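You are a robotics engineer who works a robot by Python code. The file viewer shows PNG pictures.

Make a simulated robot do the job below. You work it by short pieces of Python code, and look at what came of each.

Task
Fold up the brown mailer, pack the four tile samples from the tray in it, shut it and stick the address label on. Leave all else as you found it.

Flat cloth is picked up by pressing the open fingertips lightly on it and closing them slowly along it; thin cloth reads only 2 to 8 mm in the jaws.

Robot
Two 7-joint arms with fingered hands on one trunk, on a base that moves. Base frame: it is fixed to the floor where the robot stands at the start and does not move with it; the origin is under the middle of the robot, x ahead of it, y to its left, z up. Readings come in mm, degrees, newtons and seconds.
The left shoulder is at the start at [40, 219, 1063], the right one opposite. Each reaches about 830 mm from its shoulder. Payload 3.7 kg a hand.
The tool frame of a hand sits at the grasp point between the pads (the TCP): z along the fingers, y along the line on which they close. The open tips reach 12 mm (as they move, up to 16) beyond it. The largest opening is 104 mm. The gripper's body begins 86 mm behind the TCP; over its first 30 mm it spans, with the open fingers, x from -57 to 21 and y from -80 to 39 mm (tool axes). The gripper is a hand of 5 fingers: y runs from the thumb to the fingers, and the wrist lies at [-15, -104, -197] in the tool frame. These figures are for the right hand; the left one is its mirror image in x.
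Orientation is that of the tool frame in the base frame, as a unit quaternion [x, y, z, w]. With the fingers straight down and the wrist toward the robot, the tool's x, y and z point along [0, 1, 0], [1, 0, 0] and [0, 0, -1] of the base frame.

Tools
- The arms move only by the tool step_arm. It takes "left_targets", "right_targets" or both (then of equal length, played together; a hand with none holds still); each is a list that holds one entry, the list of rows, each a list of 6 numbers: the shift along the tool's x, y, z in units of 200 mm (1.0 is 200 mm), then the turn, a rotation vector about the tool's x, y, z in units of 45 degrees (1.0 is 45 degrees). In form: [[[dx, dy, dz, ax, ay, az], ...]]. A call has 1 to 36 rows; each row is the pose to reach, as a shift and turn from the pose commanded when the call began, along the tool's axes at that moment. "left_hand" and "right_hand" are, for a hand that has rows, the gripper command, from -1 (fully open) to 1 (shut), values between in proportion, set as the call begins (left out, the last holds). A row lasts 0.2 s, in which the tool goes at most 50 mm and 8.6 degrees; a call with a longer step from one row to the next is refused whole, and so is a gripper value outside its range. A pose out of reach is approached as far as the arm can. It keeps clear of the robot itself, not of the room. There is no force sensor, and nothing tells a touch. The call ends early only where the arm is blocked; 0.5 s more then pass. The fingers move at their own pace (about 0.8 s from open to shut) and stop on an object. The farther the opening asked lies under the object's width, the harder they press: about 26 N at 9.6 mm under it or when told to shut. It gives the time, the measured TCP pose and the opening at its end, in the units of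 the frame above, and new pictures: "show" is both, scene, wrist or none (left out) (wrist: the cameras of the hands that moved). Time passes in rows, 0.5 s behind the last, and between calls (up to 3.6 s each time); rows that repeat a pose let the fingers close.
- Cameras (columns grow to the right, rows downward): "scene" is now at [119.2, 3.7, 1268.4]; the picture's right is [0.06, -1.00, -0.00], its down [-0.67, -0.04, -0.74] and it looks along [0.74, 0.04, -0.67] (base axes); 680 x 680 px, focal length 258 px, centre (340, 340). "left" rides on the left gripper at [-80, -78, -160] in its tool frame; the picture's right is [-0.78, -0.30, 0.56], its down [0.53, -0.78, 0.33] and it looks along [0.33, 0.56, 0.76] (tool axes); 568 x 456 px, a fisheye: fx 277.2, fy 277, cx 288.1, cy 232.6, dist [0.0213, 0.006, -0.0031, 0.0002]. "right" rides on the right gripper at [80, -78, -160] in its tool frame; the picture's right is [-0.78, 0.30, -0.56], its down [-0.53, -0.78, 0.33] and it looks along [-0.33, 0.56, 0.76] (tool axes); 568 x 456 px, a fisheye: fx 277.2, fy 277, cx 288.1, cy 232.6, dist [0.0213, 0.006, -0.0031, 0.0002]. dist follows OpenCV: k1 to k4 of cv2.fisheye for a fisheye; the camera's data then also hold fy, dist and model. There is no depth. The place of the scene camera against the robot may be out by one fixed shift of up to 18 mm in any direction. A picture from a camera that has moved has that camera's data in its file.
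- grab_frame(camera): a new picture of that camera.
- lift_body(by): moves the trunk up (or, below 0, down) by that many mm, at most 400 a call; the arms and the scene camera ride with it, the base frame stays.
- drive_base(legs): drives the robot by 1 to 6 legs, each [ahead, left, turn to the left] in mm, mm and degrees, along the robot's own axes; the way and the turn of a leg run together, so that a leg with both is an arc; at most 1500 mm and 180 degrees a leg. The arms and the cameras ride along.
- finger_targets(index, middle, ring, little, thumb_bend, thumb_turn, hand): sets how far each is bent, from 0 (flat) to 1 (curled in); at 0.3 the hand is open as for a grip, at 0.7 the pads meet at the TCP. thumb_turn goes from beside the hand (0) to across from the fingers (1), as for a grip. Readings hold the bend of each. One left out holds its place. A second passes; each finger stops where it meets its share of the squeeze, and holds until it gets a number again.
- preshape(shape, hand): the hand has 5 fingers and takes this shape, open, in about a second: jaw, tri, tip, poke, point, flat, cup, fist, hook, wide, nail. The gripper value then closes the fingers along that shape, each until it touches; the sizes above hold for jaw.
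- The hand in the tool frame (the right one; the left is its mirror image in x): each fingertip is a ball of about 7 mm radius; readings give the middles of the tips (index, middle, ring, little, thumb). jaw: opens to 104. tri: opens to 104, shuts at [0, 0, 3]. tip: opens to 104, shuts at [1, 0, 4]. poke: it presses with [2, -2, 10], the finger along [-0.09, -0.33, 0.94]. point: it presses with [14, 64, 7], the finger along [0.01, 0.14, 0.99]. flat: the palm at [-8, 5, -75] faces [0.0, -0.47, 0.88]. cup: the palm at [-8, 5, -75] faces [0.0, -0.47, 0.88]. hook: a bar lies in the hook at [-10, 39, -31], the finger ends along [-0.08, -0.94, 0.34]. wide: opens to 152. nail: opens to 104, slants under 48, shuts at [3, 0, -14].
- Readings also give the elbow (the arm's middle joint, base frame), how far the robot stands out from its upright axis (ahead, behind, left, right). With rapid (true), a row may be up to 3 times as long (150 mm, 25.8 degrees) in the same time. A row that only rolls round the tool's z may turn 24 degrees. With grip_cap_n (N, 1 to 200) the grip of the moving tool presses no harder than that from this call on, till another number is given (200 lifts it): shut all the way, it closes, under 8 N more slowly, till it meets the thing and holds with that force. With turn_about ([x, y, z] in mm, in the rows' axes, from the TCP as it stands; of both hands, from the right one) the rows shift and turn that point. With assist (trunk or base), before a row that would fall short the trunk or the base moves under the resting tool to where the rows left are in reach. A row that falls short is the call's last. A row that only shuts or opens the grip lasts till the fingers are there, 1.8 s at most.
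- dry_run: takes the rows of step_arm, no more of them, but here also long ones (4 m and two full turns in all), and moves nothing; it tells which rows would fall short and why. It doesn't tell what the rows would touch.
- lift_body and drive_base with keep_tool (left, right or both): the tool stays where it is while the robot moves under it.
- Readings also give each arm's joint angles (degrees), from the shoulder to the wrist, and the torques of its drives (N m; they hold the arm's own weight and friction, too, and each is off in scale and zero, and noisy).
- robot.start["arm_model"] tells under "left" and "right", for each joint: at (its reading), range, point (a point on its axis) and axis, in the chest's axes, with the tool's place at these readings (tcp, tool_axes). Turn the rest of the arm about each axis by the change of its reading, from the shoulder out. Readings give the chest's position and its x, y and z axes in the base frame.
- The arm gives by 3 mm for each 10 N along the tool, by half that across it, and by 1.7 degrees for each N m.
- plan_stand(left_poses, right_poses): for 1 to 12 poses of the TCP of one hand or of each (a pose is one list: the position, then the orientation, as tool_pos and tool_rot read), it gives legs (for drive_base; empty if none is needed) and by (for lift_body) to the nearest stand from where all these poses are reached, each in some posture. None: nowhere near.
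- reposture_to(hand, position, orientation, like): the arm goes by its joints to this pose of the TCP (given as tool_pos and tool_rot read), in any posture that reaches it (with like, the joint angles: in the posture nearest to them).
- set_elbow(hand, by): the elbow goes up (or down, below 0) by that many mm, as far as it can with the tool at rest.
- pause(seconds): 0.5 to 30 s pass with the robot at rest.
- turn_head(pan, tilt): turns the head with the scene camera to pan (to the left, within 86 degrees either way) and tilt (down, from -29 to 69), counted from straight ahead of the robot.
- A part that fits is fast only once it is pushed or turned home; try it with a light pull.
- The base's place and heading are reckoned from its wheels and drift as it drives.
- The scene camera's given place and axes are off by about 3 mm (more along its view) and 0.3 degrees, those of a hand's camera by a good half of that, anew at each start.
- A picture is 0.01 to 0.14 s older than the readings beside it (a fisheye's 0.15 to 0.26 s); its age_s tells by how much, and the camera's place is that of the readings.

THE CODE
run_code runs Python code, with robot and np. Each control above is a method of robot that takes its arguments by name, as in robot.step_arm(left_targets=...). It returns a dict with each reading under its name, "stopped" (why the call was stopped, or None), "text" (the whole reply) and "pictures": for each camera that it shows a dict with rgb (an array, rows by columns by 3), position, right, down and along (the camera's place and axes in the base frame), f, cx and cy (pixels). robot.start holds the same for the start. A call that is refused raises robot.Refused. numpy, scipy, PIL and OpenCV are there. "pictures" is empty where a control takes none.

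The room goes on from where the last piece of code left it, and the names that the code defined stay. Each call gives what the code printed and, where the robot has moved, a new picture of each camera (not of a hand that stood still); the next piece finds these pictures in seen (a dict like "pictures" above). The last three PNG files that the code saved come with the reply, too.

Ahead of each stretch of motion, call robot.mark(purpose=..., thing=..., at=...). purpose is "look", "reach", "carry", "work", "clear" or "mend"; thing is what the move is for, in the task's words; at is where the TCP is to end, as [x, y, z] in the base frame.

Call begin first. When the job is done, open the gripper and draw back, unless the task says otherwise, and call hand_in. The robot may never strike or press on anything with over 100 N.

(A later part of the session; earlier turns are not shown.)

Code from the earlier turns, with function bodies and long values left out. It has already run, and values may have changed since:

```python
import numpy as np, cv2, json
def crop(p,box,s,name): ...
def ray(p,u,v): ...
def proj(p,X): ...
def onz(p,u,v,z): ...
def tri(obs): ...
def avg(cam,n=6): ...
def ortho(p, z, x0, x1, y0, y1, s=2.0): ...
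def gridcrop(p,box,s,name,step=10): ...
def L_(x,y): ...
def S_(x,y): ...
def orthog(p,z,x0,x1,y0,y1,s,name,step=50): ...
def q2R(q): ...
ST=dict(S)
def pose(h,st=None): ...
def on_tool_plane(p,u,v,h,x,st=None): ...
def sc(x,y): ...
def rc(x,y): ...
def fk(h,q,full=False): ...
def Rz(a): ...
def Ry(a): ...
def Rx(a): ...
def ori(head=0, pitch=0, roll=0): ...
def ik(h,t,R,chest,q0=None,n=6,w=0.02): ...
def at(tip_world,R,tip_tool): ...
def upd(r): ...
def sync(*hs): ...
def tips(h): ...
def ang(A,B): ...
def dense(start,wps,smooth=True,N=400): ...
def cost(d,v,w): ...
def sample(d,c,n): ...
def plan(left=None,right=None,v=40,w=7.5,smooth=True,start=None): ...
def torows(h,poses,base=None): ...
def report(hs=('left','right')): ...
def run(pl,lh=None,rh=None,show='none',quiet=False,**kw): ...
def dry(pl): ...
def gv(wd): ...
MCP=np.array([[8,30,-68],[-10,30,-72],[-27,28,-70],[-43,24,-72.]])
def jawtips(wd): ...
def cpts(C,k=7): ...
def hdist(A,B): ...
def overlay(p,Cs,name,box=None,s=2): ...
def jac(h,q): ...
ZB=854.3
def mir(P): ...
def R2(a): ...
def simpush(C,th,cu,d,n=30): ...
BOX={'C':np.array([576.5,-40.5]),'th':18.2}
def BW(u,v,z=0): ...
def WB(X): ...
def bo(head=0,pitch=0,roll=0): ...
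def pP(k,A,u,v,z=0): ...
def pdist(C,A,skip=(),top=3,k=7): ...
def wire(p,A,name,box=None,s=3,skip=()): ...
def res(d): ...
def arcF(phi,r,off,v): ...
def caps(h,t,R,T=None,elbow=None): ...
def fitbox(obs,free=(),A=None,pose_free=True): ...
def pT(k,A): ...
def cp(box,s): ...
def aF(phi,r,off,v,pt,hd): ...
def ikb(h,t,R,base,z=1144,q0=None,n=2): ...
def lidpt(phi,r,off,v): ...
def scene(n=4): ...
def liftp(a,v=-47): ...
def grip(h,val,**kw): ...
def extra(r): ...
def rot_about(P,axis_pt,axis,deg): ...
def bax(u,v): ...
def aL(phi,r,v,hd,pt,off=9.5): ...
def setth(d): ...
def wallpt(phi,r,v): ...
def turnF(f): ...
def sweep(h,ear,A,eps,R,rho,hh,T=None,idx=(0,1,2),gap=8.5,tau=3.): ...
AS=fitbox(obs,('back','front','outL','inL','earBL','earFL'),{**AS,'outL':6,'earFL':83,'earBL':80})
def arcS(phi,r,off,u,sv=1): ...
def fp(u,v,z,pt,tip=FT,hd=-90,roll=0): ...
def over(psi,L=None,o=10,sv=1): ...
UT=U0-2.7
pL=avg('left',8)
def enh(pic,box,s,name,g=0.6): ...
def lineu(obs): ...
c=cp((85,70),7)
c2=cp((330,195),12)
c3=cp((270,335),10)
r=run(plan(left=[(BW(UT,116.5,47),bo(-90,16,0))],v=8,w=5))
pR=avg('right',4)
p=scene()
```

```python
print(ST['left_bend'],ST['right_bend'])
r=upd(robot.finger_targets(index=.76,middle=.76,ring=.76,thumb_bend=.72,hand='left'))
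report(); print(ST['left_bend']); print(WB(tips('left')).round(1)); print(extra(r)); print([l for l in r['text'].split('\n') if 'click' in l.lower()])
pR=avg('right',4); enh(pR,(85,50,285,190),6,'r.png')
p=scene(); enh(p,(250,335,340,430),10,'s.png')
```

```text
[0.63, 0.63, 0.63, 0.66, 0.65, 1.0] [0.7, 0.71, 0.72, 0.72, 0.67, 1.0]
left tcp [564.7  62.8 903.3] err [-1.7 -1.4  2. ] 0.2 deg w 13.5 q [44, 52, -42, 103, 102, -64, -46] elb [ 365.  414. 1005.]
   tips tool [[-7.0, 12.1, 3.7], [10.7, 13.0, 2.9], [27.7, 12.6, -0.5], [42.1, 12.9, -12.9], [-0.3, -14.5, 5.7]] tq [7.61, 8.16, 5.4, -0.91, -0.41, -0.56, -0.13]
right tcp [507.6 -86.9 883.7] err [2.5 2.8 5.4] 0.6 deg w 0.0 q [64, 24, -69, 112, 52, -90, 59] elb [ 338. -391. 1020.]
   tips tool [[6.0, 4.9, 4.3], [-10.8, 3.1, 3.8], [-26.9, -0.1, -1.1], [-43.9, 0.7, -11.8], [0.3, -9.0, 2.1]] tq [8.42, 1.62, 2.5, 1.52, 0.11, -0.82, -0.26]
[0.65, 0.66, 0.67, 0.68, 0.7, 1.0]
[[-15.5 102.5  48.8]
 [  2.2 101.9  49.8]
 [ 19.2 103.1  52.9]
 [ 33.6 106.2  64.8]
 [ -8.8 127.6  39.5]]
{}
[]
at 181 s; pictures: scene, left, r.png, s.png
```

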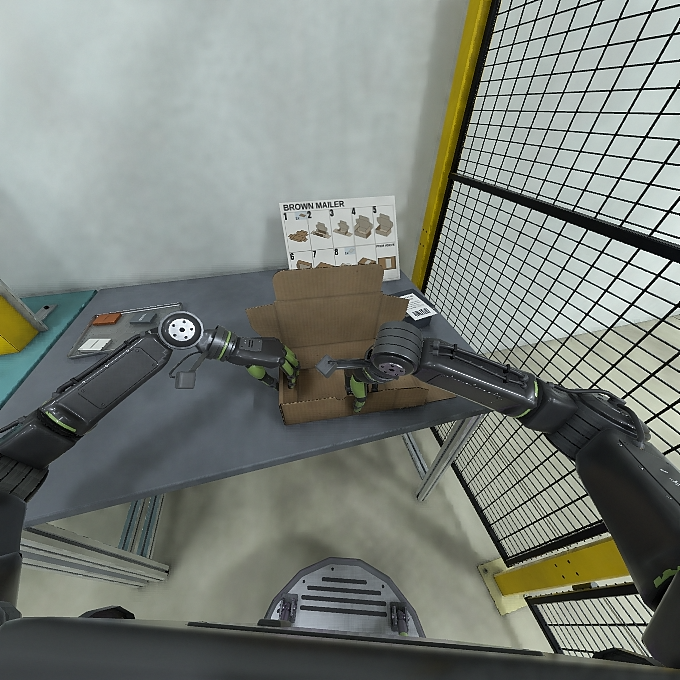

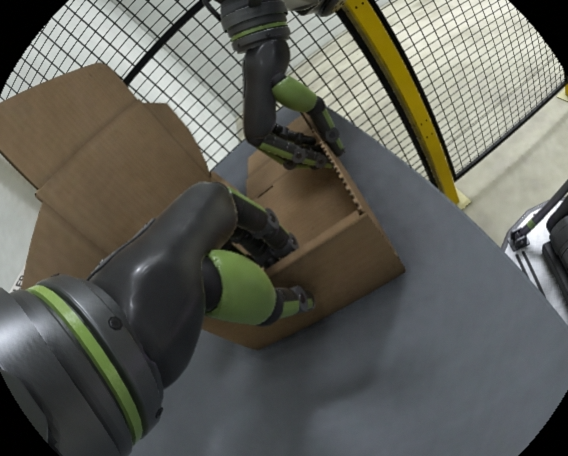

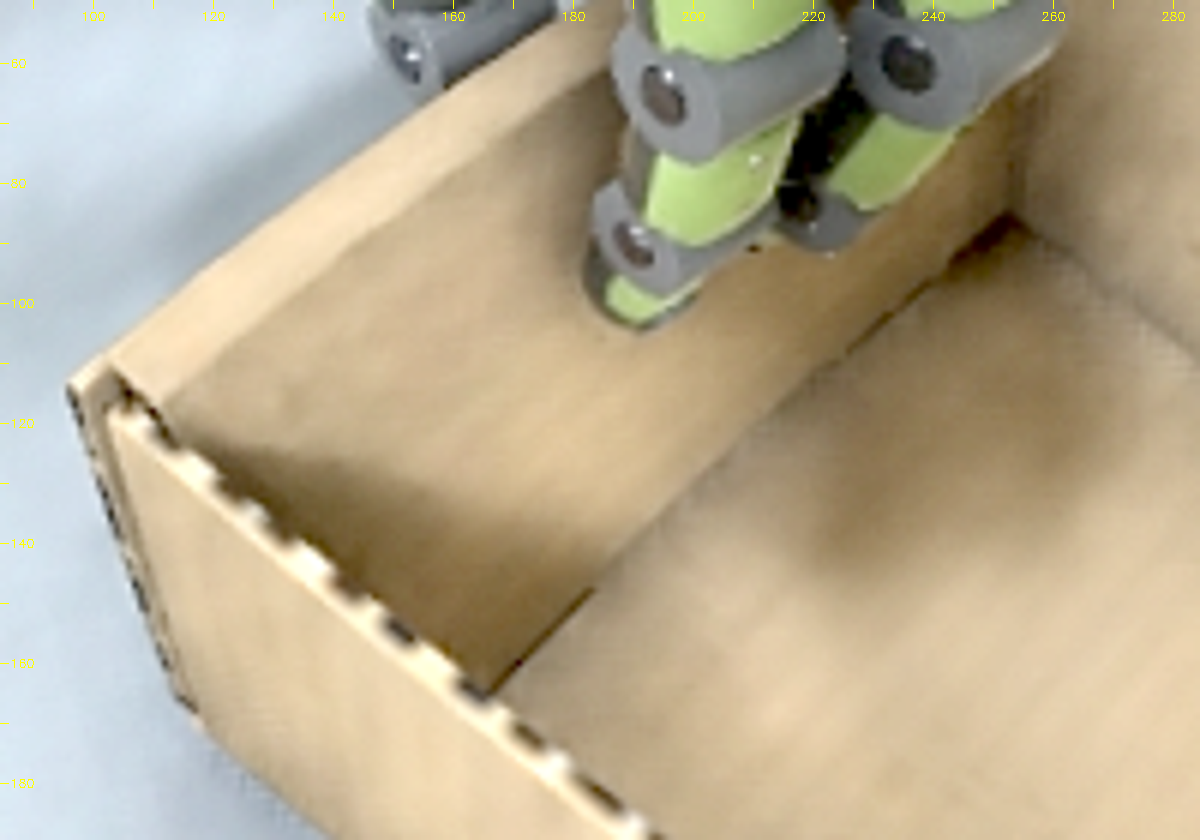

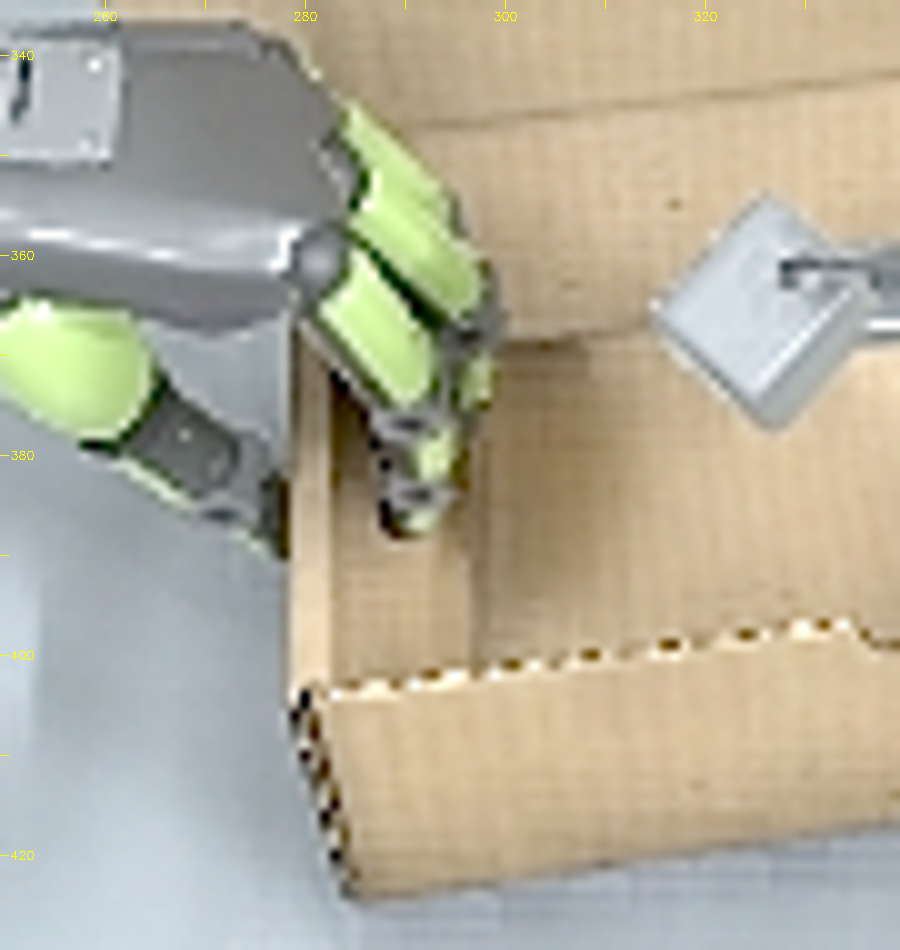

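```python
print(MCP)
TFR=np.array([[11.5,96,-25],[-10.6,106,-19],[-32,98,-23],[-55,75,-36],[41,57,-46.]])
d_=TFR[1]-MCP[1]; print(np.degrees(np.arctan2(d_[1],d_[2])))
def fl(u,v,z,pt,hd=90,roll=0):
    R=bo(hd,pt,roll); return (at(BW(u,v,z),R,TFR[1]),R)
CL=caps('left',*pose('left'),elbow=ST['left_elbow'])
AS.update(outL=90,inL=166,back=84,earBL=90,earFL=90,front=90,lid=8)
tR,RR=pose('right')
UP=(tR+[0,0,62],RR)
wr_=[fl(32,-15,135,-12,30),fl(15,25,90,-8,70),fl(2,58,40,-6,88),fl(0,80,14,-6),fl(0,88,12,-6),fl(0,108,15,-6)]
q=np.array(ST['right_joint angles'])
for t,R in [UP]+wr_:
    q,e,mg,el,wr=ikb('right',t,R,ST['robot x, y, heading'],q0=q,n=1)
    C=caps('right',t,R,TFR,elbow=el)
    print(WB(t).round(),q.round(),round(e,1),el.round(),hdist(C,CL),pdist(C,AS,skip=('inL',),top=2))
pl=plan(right=[UP]+wr_,v=30); d=dry(pl)
```

```text
[[  8.  30. -68.]
 [-10.  30. -72.]
 [-27.  28. -70.]
 [-43.  24. -72.]]
55.10929849249518
[-71. -32.  91.] [ 94.  28. -92. 112.  73. -74.  69.] 0.0 [ 355. -406. 1166.] (67.6, 'th', 'p1') [(38.9, 'lid', 'f1'), (40.6, 'back', 'f1')]
[-67. -60. 138.] [ 98.  31. -88. 109.  84. -73.  37.] 0.0 [ 341. -422. 1187.] (86.8, 'f0', 'p1') [(37.4, 'lid', 'f2'), (57.5, 'wingR', 'f3')]
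[-32. -72.  86.] [ 82.  30. -78.  93.  94. -71. -21.] 0.0 [ 345. -419. 1111.] (46.3, 'f1', 'p2') [(28.0, 'lid', 'f3'), (44.1, 'back', 'f3')]
[-12. -49.  32.] [ 75.  22. -77.  80.  98. -73. -47.] 0.0 [ 363. -379. 1074.] (29.5, 'f1', 'f1') [(16.8, 'front', 'th'), (29.3, 'back', 'f3')]
[-11. -27.   6.] [ 73.  18. -77.  77.  95. -72. -49.] 0.0 [ 369. -359. 1058.] (26.4, 'f1', 'f1') [(6.5, 'base', 'f1'), (16.4, 'front', 'th')]
[-11. -19.   4.] [ 72.  17. -77.  76.  95. -72. -49.] 0.0 [ 371. -354. 1057.] (22.6, 'f0', 'f0') [(4.5, 'base', 'f1'), (16.4, 'front', 'th')]
[-11.   1.   7.] [ 73.  15. -78.  75.  94. -71. -47.] 0.0 [ 377. -341. 1058.] (5.0, 'f0', 'f0') [(0.0, 'earFL', 'f1'), (0.5, 'earBL', 'f1')]
18 rows; every row is in reach
right fingertips at the last pose, as now bent (base frame): [[561.0, -48.0, 858.0], [578.0, -48.0, 858.0], [594.0, -50.0, 863.0], [610.0, -47.0, 874.0], [567.0, -60.0, 861.0]]
at 181 s; pictures: scene
```

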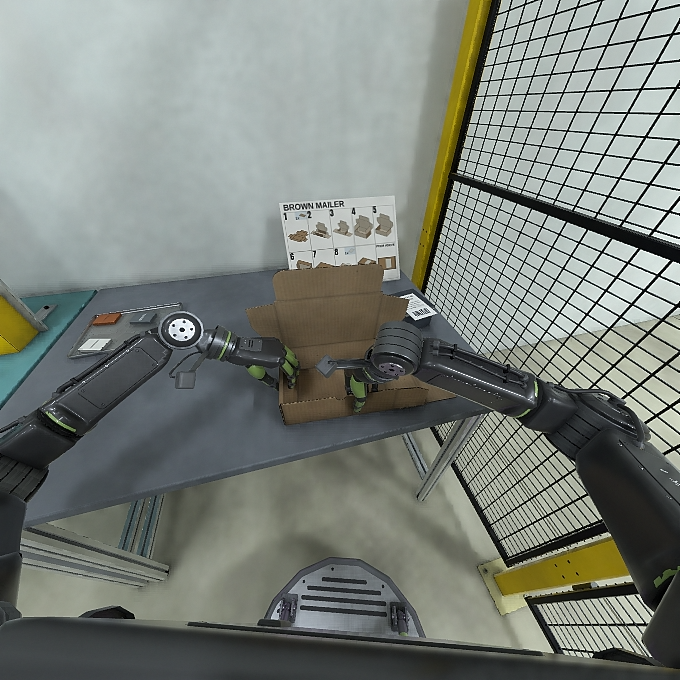

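```python
w1=[(tR+[0,0,35],RR),(BW(-66,-38,98),bo(12,-10)),(BW(-30,-66,108),bo(70,-2))]
w2=[fl(4,48,62,2,86),fl(0,72,20,3),fl(0,84,12,3)]
for t,R in w1[-1:]+w2:
    C=caps('right',t,R,TFR); print(WB(t).round(),hdist(C,CL),pdist(C,AS,skip=('inL',),top=2))
pl=plan(right=w1,v=40); d=dry(pl); assert 'every row' in d['text']
robot.mark(purpose='reach',thing='foot of the left inner side wall',at=[float(x) for x in w2[-1][0]])
r=run(pl,rh=gv(24))
r=upd(robot.preshape(shape='flat',hand='right')); print(ST['right_fingertips'])
pl=plan(right=w2,v=30); d=dry(pl); assert 'every row' in d['text']
r=run(pl); report(['left'])
print(WB(tips('right')).round(1)); print(WB(tips('left')).round(1))
pR=avg('right',4); gridcrop(pR,(130,60,430,300),4,'r.png')
p=scene(); gridcrop(p,(220,270,440,450),5,'s.png')
```

```text
[-30. -66. 108.] (50.6, 'f1', 'p2') [(26.2, 'lid', 'f3'), (56.1, 'tuck', 'palm')]
[-14. -56.  39.] (30.2, 'f1', 'p1') [(20.7, 'front', 'th'), (30.1, 'lid', 'f3')]
[-11. -33.  -5.] (27.2, 'f1', 'f1') [(12.5, 'base', 'f1'), (16.4, 'front', 'th')]
[-11. -21. -13.] (26.6, 'f1', 'f1') [(4.5, 'base', 'f1'), (16.4, 'front', 'th')]
12 rows; every row is in reach
right fingertips at the last pose, as now bent (base frame): [[545.0, -113.0, 959.0], [561.0, -119.0, 959.0], [575.0, -126.0, 964.0], [591.0, -130.0, 975.0], [547.0, -127.0, 961.0]]
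right tcp [ 546.1 -118.8  963.1] err [-3.7  0.2  0.8] 0.3 deg w 27.1 q [70, 28, -59, 96, 87, -79, -21] elb [ 340. -416. 1061.]
   tips tool [[5.8, 18.8, 3.8], [-10.5, 19.0, 3.7], [-26.1, 19.2, 0.7], [-42.1, 22.2, -11.9], [4.8, -19.8, 2.4]] tq [14.31, 2.55, 7.64, -0.44, -0.98, 1.94, -0.58]
[[11.2, 92.2, -20.5], [-11.1, 101.9, -15.3], [-32.0, 96.5, -21.0], [-55.2, 71.9, -32.3], [44.1, 54.6, -46.0]]
7 rows; every row is in reach
right fingertips at the last pose, as now bent (base frame): [[553.0, 18.0, 868.0], [575.0, 29.0, 864.0], [596.0, 24.0, 869.0], [620.0, 1.0, 879.0], [522.0, -21.0, 891.0]]
right tcp [566.3 -73.2 855.2] err [-1.3  0.  13.4] 4.3 deg w 0.0 q [60, 17, -60, 73, 94, -77, -58] elb [ 347. -351. 1005.]
   tips tool [[12.2, 95.4, -23.8], [-11.6, 105.9, -18.9], [-31.2, 98.1, -24.2], [-54.7, 74.6, -36.0], [58.6, 51.5, -58.9]] tq [6.93, -3.07, -0.95, 2.09, -1.55, 1.54, -0.71]
left tcp [565.9  66.  905.7] err [-0.5  1.8  4.4] 0.7 deg w 16.8 q [43, 52, -42, 103, 102, -64, -46] elb [ 361.  413. 1009.]
   tips tool [[-7.1, -2.1, -1.7], [8.9, -1.4, -4.4], [24.0, -2.2, -9.3], [41.8, 12.0, -13.2], [1.5, -31.0, 8.1]] tq [7.31, 4.05, 4.18, 0.94, 0.49, 0.16, -0.06]
[[-24.8  71.   35.9]
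 [ -1.4  82.5  31.4]
 [ 18.5  74.6  35.1]
 [ 42.8  50.4  43.3]
 [-69.1  22.4  67.3]]
[[-14.3 120.8  52.5]
 [  1.7 120.9  55.3]
 [ 16.8 123.1  59.7]
 [ 34.7 110.5  67.2]
 [ -5.9 146.1  35.4]]
at 186 s; pictures: scene, right, left, r.png, s.png
```

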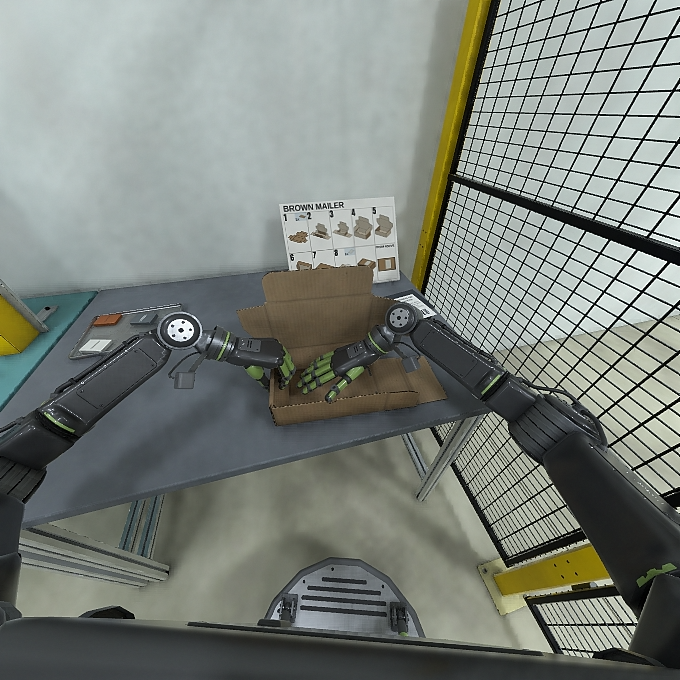

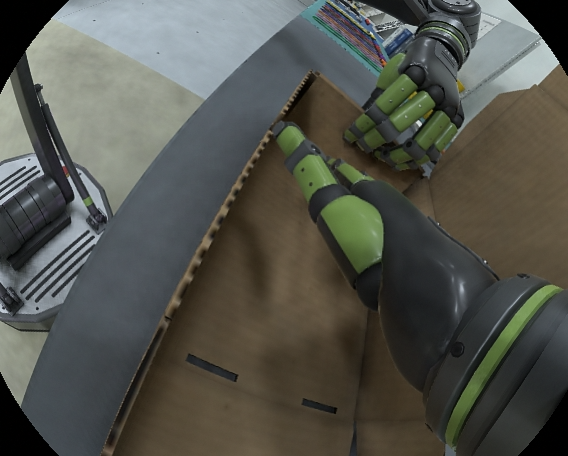

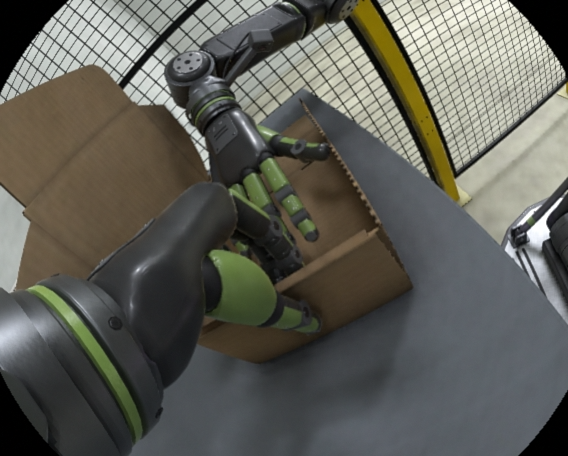

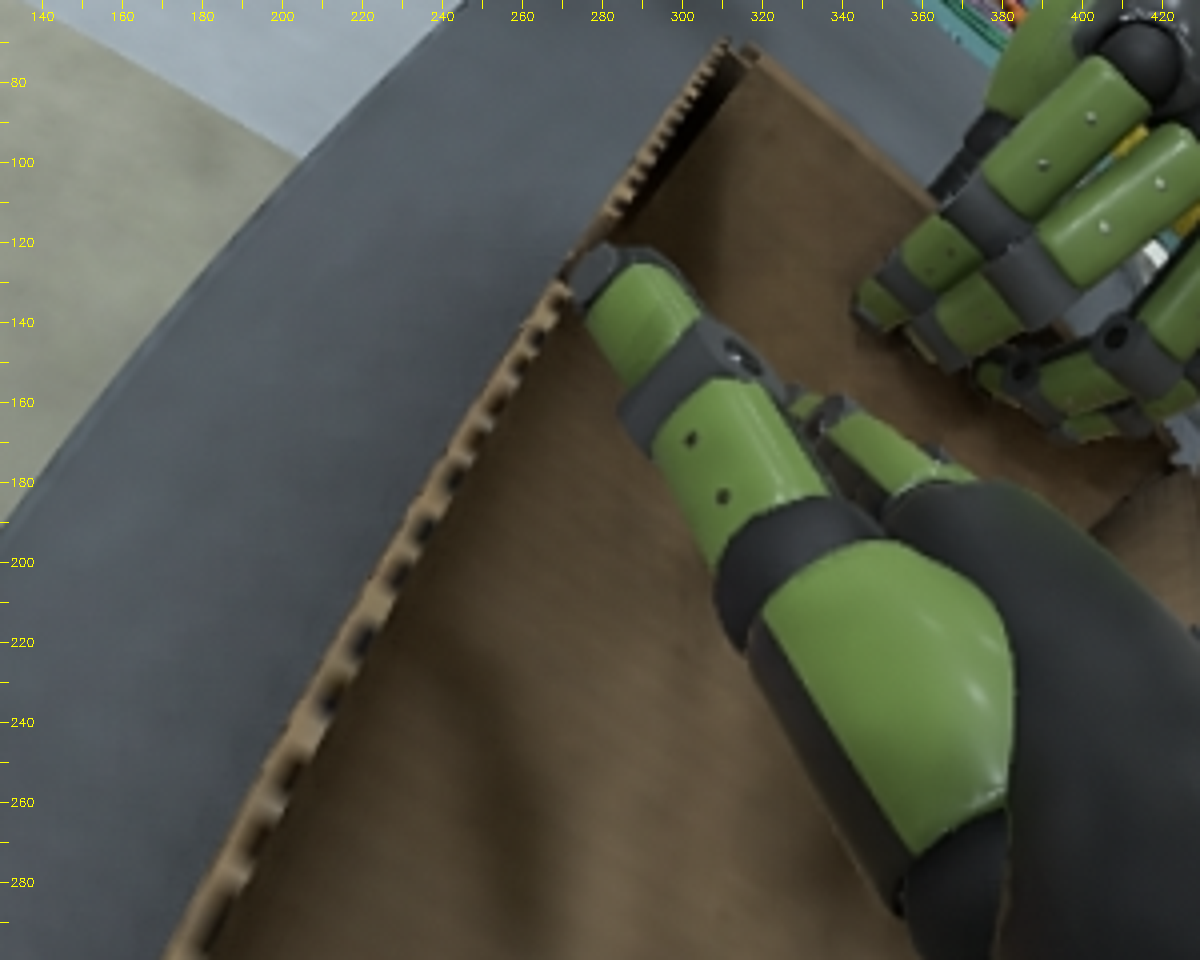

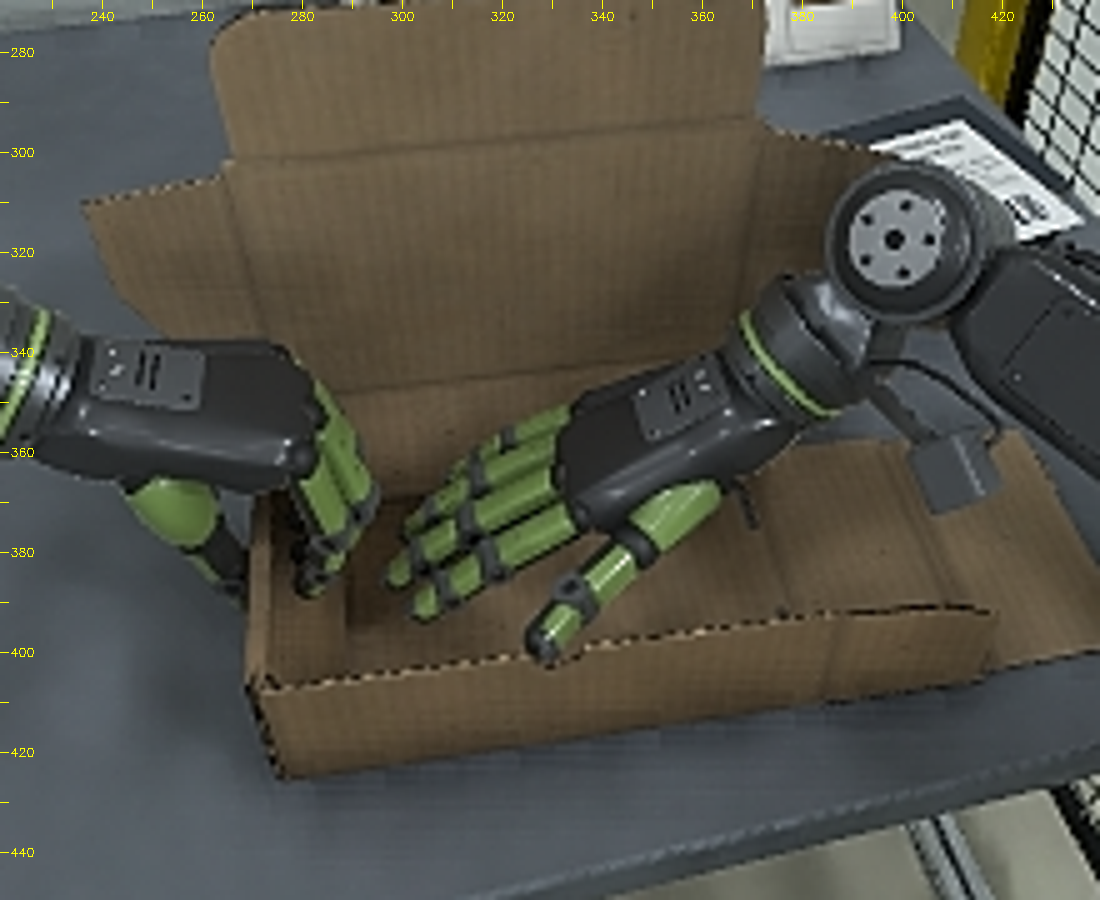

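```python
pR=avg('right',6); pL=avg('left',6); p=scene(6)
enh(pL,(250,90,430,310),5,'l.png',g=.8)
enh(pR,(90,50,450,456),2.7,'r.png',g=.8)
gridcrop(p,(255,330,455,440),6,'s.png')
```

```text
at 186 s; pictures: l.png, r.png, s.png
```

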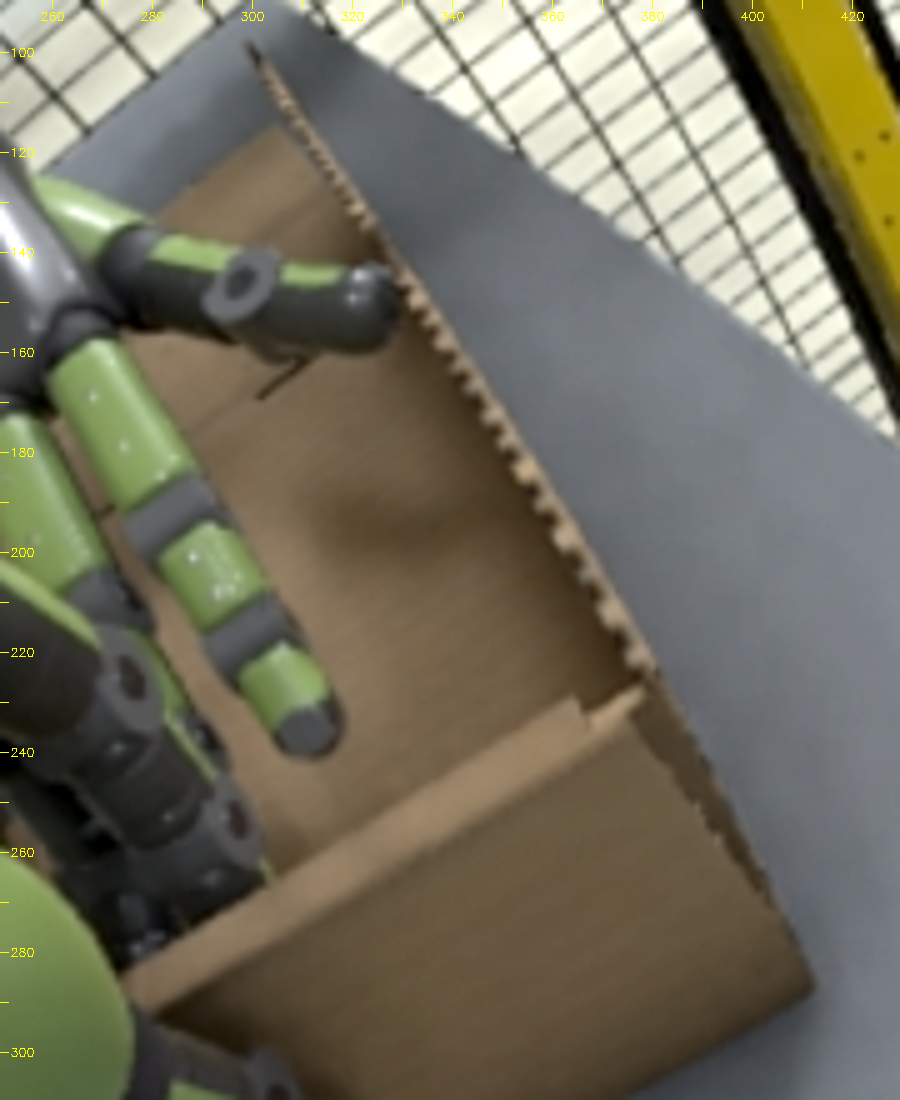

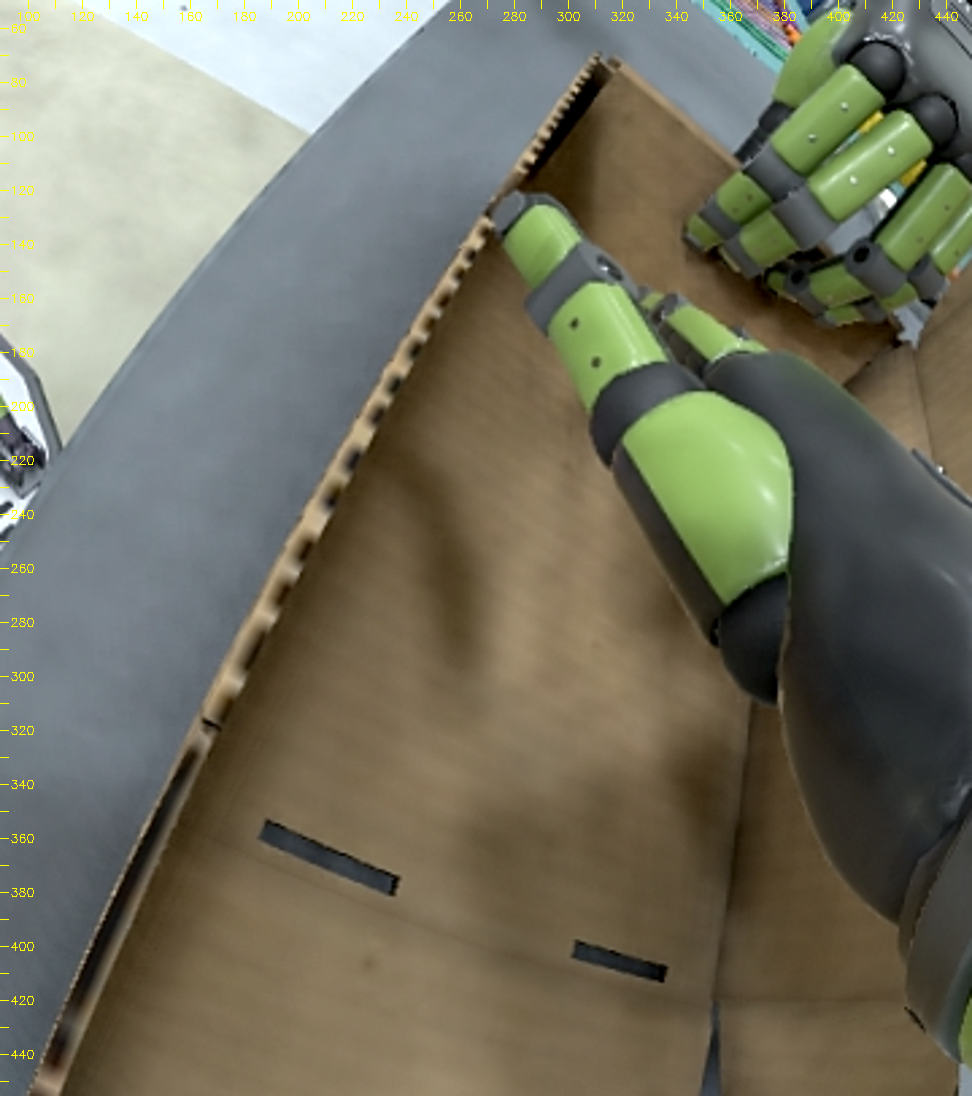

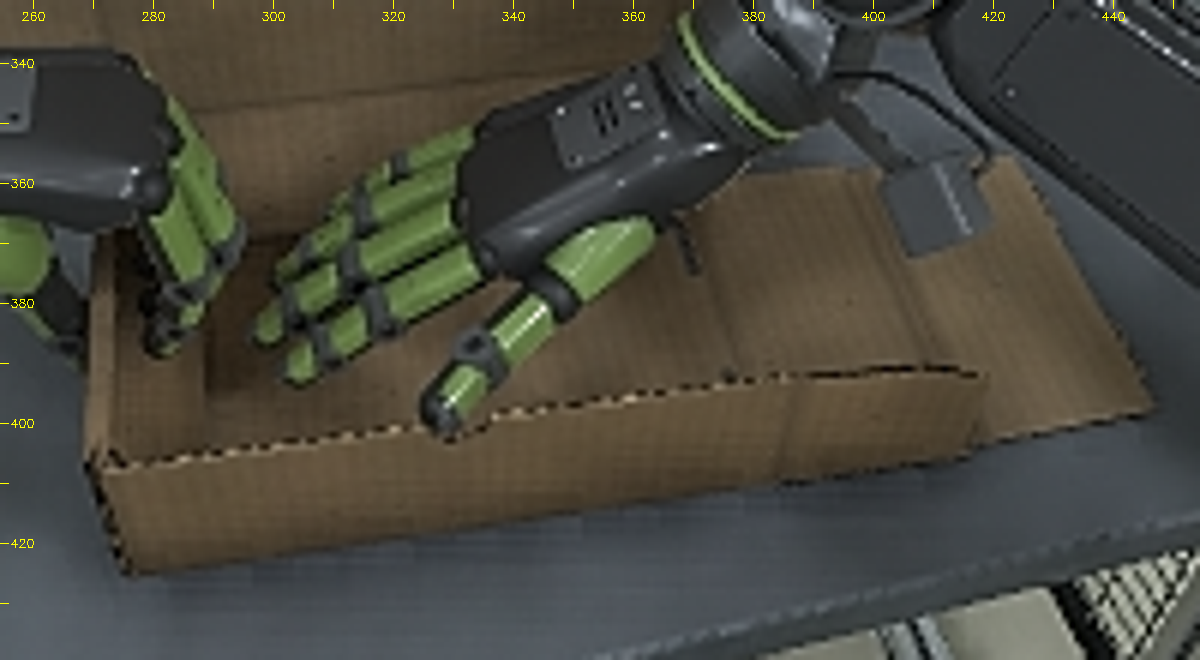

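```python
c=cp((255,330),6); cR=cp((90,50),2.7); cL=cp((250,90),5)
Bold=dict(BOX)
obs=[(p,c(125,573),'base',(-77,119.5,-1.2)),(p,c(1155,408),'inR',(-72,-272)),(p,c(1003,156),'inR',(72,-272)),(p,c(688,250),'base',(40,-113.5)),(p,c(105,468),'front',(-149,115)),
 (pR,cR(330,858),'base',(-40,-113.5)),(pR,cR(619,961),'base',(40,-113.5)),(pL,cL(815,988),'base',(-77,119.5,-1.2)),(pR,cR(212,722),'front',(-147,-115)),(pR,cR(600,56),'front',(-149,115)),(pL,cL(650,672),'front',(-149,115))]
A1=fitbox(obs,['front','tilt','roll'],AS)
print(Bold); print(WB(tips('right')).round(1)); print(WB(tips('left')).round(1))
print('foot',WB(onz(p,*c(207,380),ZB)),WB(onz(p,*c(207,320),ZB)))
wire(pR,A1,'r.png',s=2)
```

```text
C [579.4 -31.8] th 2.8 {'back': 84, 'lid': 8, 'front': 85.3, 'earBR': -24.7, 'earBL': 90, 'earFR': -1.3, 'earFL': 90, 'wingR': 0.3, 'wingL': -21.1, 'tuck': 0.8, 'tilt': 0.1, 'outL': 90, 'inL': 166, 'roll': 0.8} res [ 0.8  1.7 -0.4  2.4  0.3  0.9 -0.3  0.9  0.6  1.1  1.1  1.5  0.6  1.5
  2.3  1.7  0.1 -0.5  1.2 -0.4 -0.6 -0.8]
{'C': array([577.38828079, -51.99579921]), 'th': 2.0890694390949034}
[[-27.   51.2  35.9]
 [ -3.4  62.4  31.4]
 [ 16.4  54.2  35.1]
 [ 40.5  29.8  43.3]
 [-71.8   3.1  67.3]]
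[[-15.8 100.8  52.5]
 [  0.2 100.8  55.3]
 [ 15.3 102.8  59.7]
 [ 33.   90.   67.2]
 [ -7.1 126.   35.4]]
foot [ 7.50728701 90.57782943  0.        ] [37.8657301  89.89396164  0.        ]
at 186 s; pictures: r.png
```

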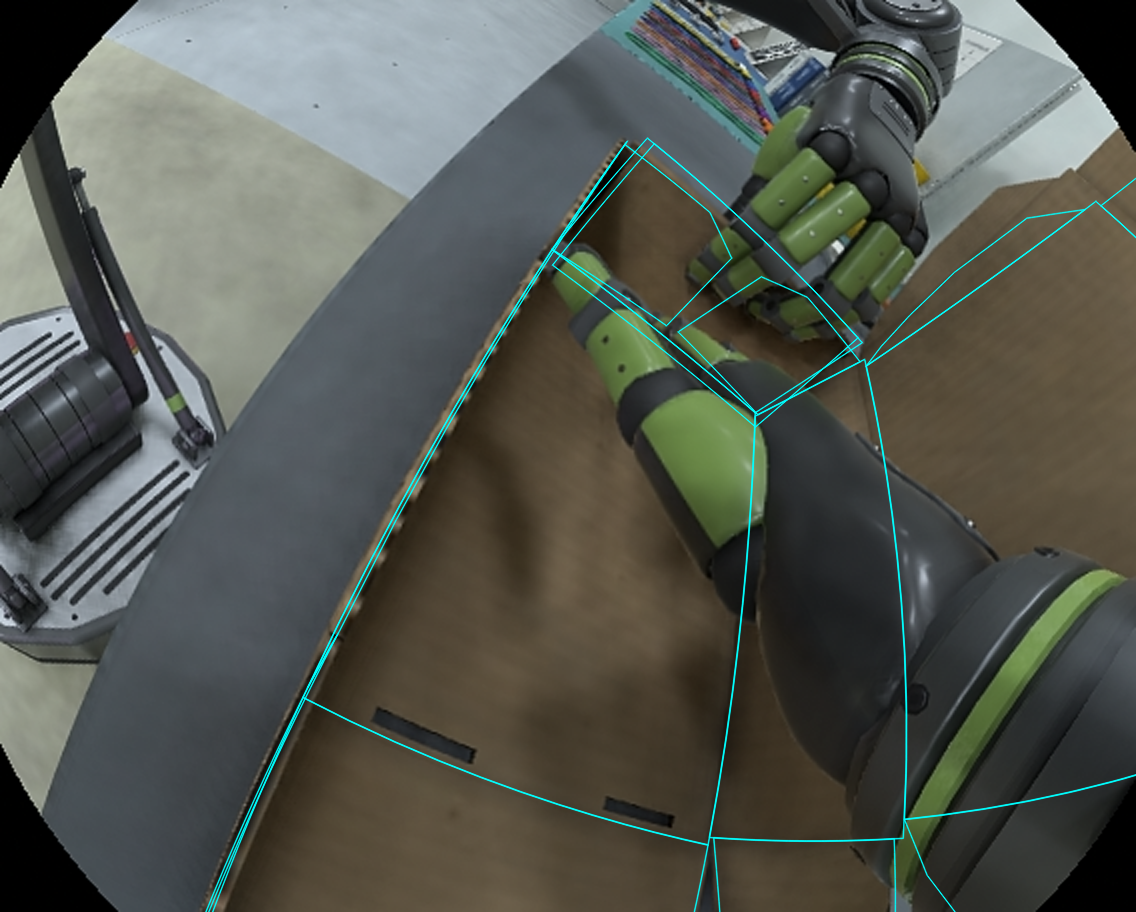

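```python
AS.update(front=86)
w1=[fl(0,62,38,3),fl(12,62,42,3),fl(13,68,26,3),fl(13,80,13,3)]
CL=caps('left',*pose('left'),elbow=ST['left_elbow'])
for t,R in w1:
    C=caps('right',t,R,TFR); print(WB(t).round(),hdist(C,CL),pdist(C,AS,skip=('inL',),top=3))
robot.mark(purpose='mend',thing='foot of the left inner side wall',at=[float(x) for x in w1[-1][0]])
r=run(plan(right=w1,v=14)); report(['left'])
print(WB(tips('right')).round(1)); print(WB(tips('left')).round(1))
pR=avg('right',4); gridcrop(pR,(180,40,480,280),4,'r.png')
p=scene(); gridcrop(p,(220,270,440,450),5,'s.png')
```

```text
[-11. -43.  13.] (26.5, 'f1', 'f1') [(20.7, 'front', 'th'), (29.5, 'back', 'f3'), (30.5, 'base', 'f1')]
[  1. -43.  17.] (25.8, 'f1', 'f1') [(18.0, 'back', 'f3'), (23.4, 'lid', 'f3'), (24.9, 'wingR', 'wrist')]
[  2. -37.   1.] (30.8, 'f1', 'f1') [(15.3, 'back', 'f3'), (18.5, 'base', 'f1'), (24.1, 'lid', 'palm')]
[  2. -25. -12.] (31.6, 'f0', 'f0') [(5.5, 'base', 'f1'), (14.0, 'back', 'f3'), (24.6, 'wingR', 'wrist')]
right tcp [583.1 -53.4 843.5] err [0.1 3.1 0.7] 0.1 deg w 0.0 q [63, 13, -64, 70, 91, -75, -57] elb [ 362. -335. 1007.]
   tips tool [[12.2, 95.4, -23.8], [-10.8, 106.1, -19.6], [-31.2, 98.1, -24.2], [-54.7, 74.6, -36.0], [39.9, 56.6, -47.4]] tq [13.85, 0.13, 5.54, 5.02, 0.46, 0.88, 0.02]
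left tcp [566.   66.3 905.7] err [-0.4  2.1  4.4] 0.2 deg w 16.7 q [44, 53, -41, 104, 102, -64, -46] elb [ 364.  416. 1006.]
   tips tool [[-5.9, -2.0, -2.2], [8.9, -1.4, -4.4], [24.1, -3.4, -8.5], [41.8, 12.0, -13.2], [1.5, -31.0, 8.1]] tq [6.77, 5.07, 4.72, 0.13, 0.2, 0.04, -0.12]
[[ -9.7  72.2  17.9]
 [ 13.3  83.2  14.3]
 [ 33.7  75.   18.4]
 [ 57.3  50.9  29. ]
 [-37.3  32.2  39.5]]
[[-14.5 101.2  53. ]
 [  0.3 101.   55.3]
 [ 15.5 103.9  58.7]
 [ 33.1  90.2  67.4]
 [ -6.8 126.2  35.2]]
at 188 s; pictures: scene, right, r.png, s.png
```

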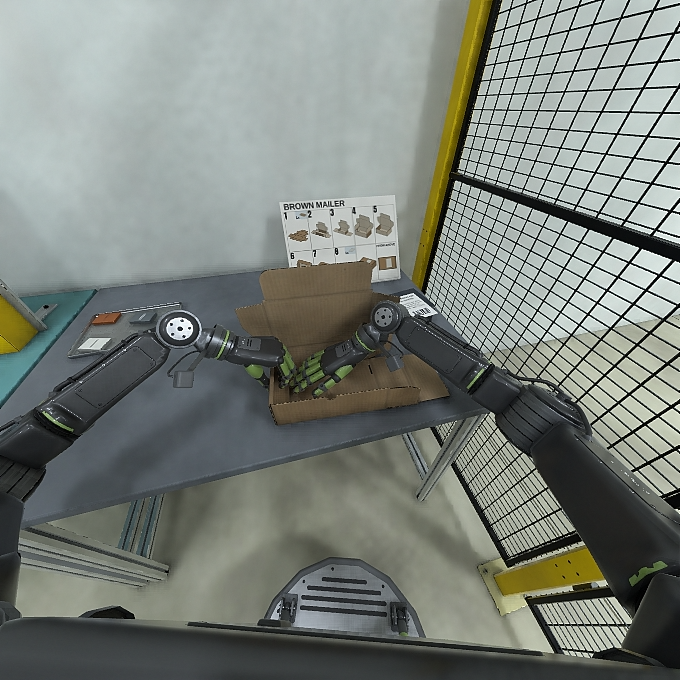

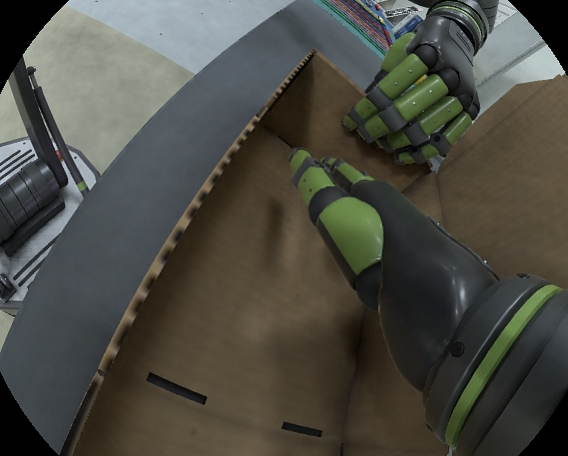

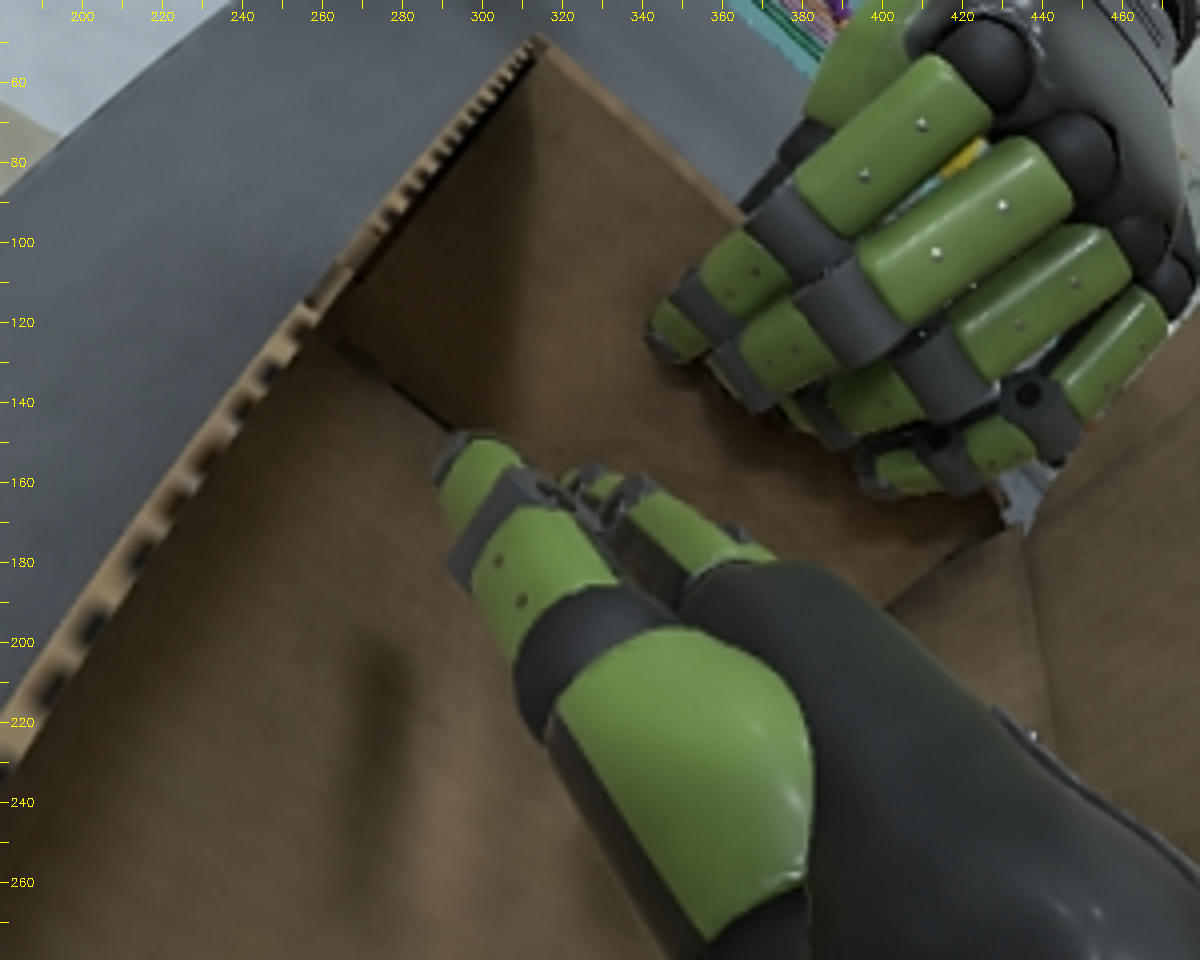

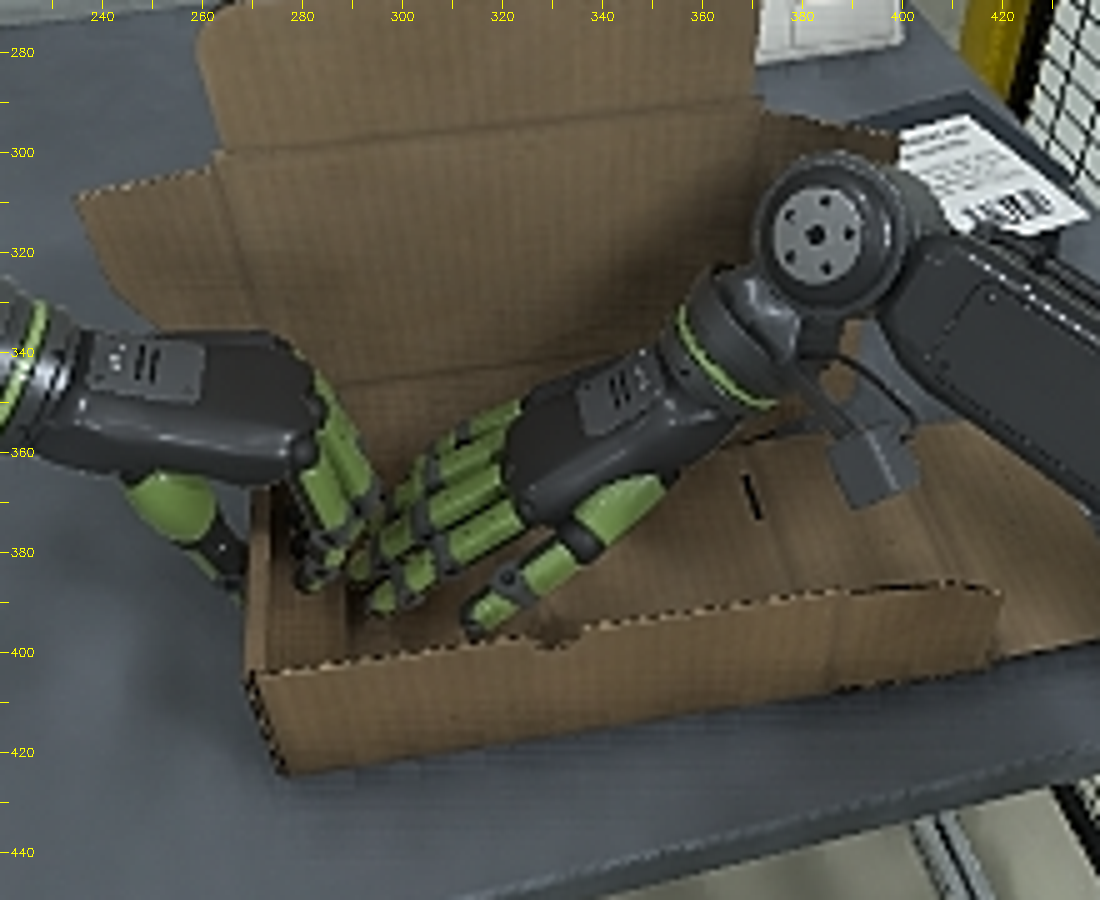

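```python
w1=[fl(13,88,12.5,3),fl(13,102,14,3)]
robot.mark(purpose='work',thing='left inner side wall of the mailer',at=[float(x) for x in w1[-1][0]])
r=run(plan(right=w1,v=6)); report(['left']); print(extra(r)); print([l for l in r['text'].split('\n') if 'click' in l.lower()])
print(WB(tips('right')).round(1)); print(WB(tips('left')).round(1))
pR=avg('right',4); gridcrop(pR,(180,40,480,280),4,'r.png')
p=scene(); gridcrop(p,(220,270,440,450),5,'s.png')
```

```text
right tcp [582.5 -36.6 846. ] err [ 0.6 -2.1  2.2] 1.0 deg w 0.0 q [63, 11, -63, 70, 91, -74, -56] elb [ 363. -327. 1009.]
   tips tool [[12.2, 95.4, -23.8], [-11.3, 102.9, -15.9], [-31.2, 98.1, -24.2], [-54.7, 74.6, -36.0], [39.9, 56.6, -47.4]] tq [13.07, -5.04, 4.54, 6.24, 0.88, 1.53, 0.15]
left tcp [566.2  67.7 903.8] err [-0.2  3.5  2.5] 0.6 deg w 17.1 q [44, 53, -41, 103, 102, -64, -45] elb [ 367.  416. 1009.]
   tips tool [[-7.0, -5.3, -3.6], [10.1, -5.7, -7.9], [24.9, -7.1, -12.6], [41.8, 12.0, -13.2], [2.4, -34.1, 6.2]] tq [6.93, 2.91, 4.77, 1.27, 0.65, 0.89, -0.14]
{"right joints allow a turn about the tool's z of": [140.0, -50.0]}
[]
[[ -8.8  88.7  21.9]
 [ 14.8  96.5  14.6]
 [ 34.6  91.1  22.6]
 [ 58.   66.7  32.8]
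 [-36.7  48.5  42.8]]
[[-15.3 106.1  51.6]
 [  1.8 107.5  55.6]
 [ 16.6 110.   59.7]
 [ 33.4  91.7  65.4]
 [ -5.8 131.2  34.4]]
at 190 s; pictures: scene, right, r.png, s.png
```

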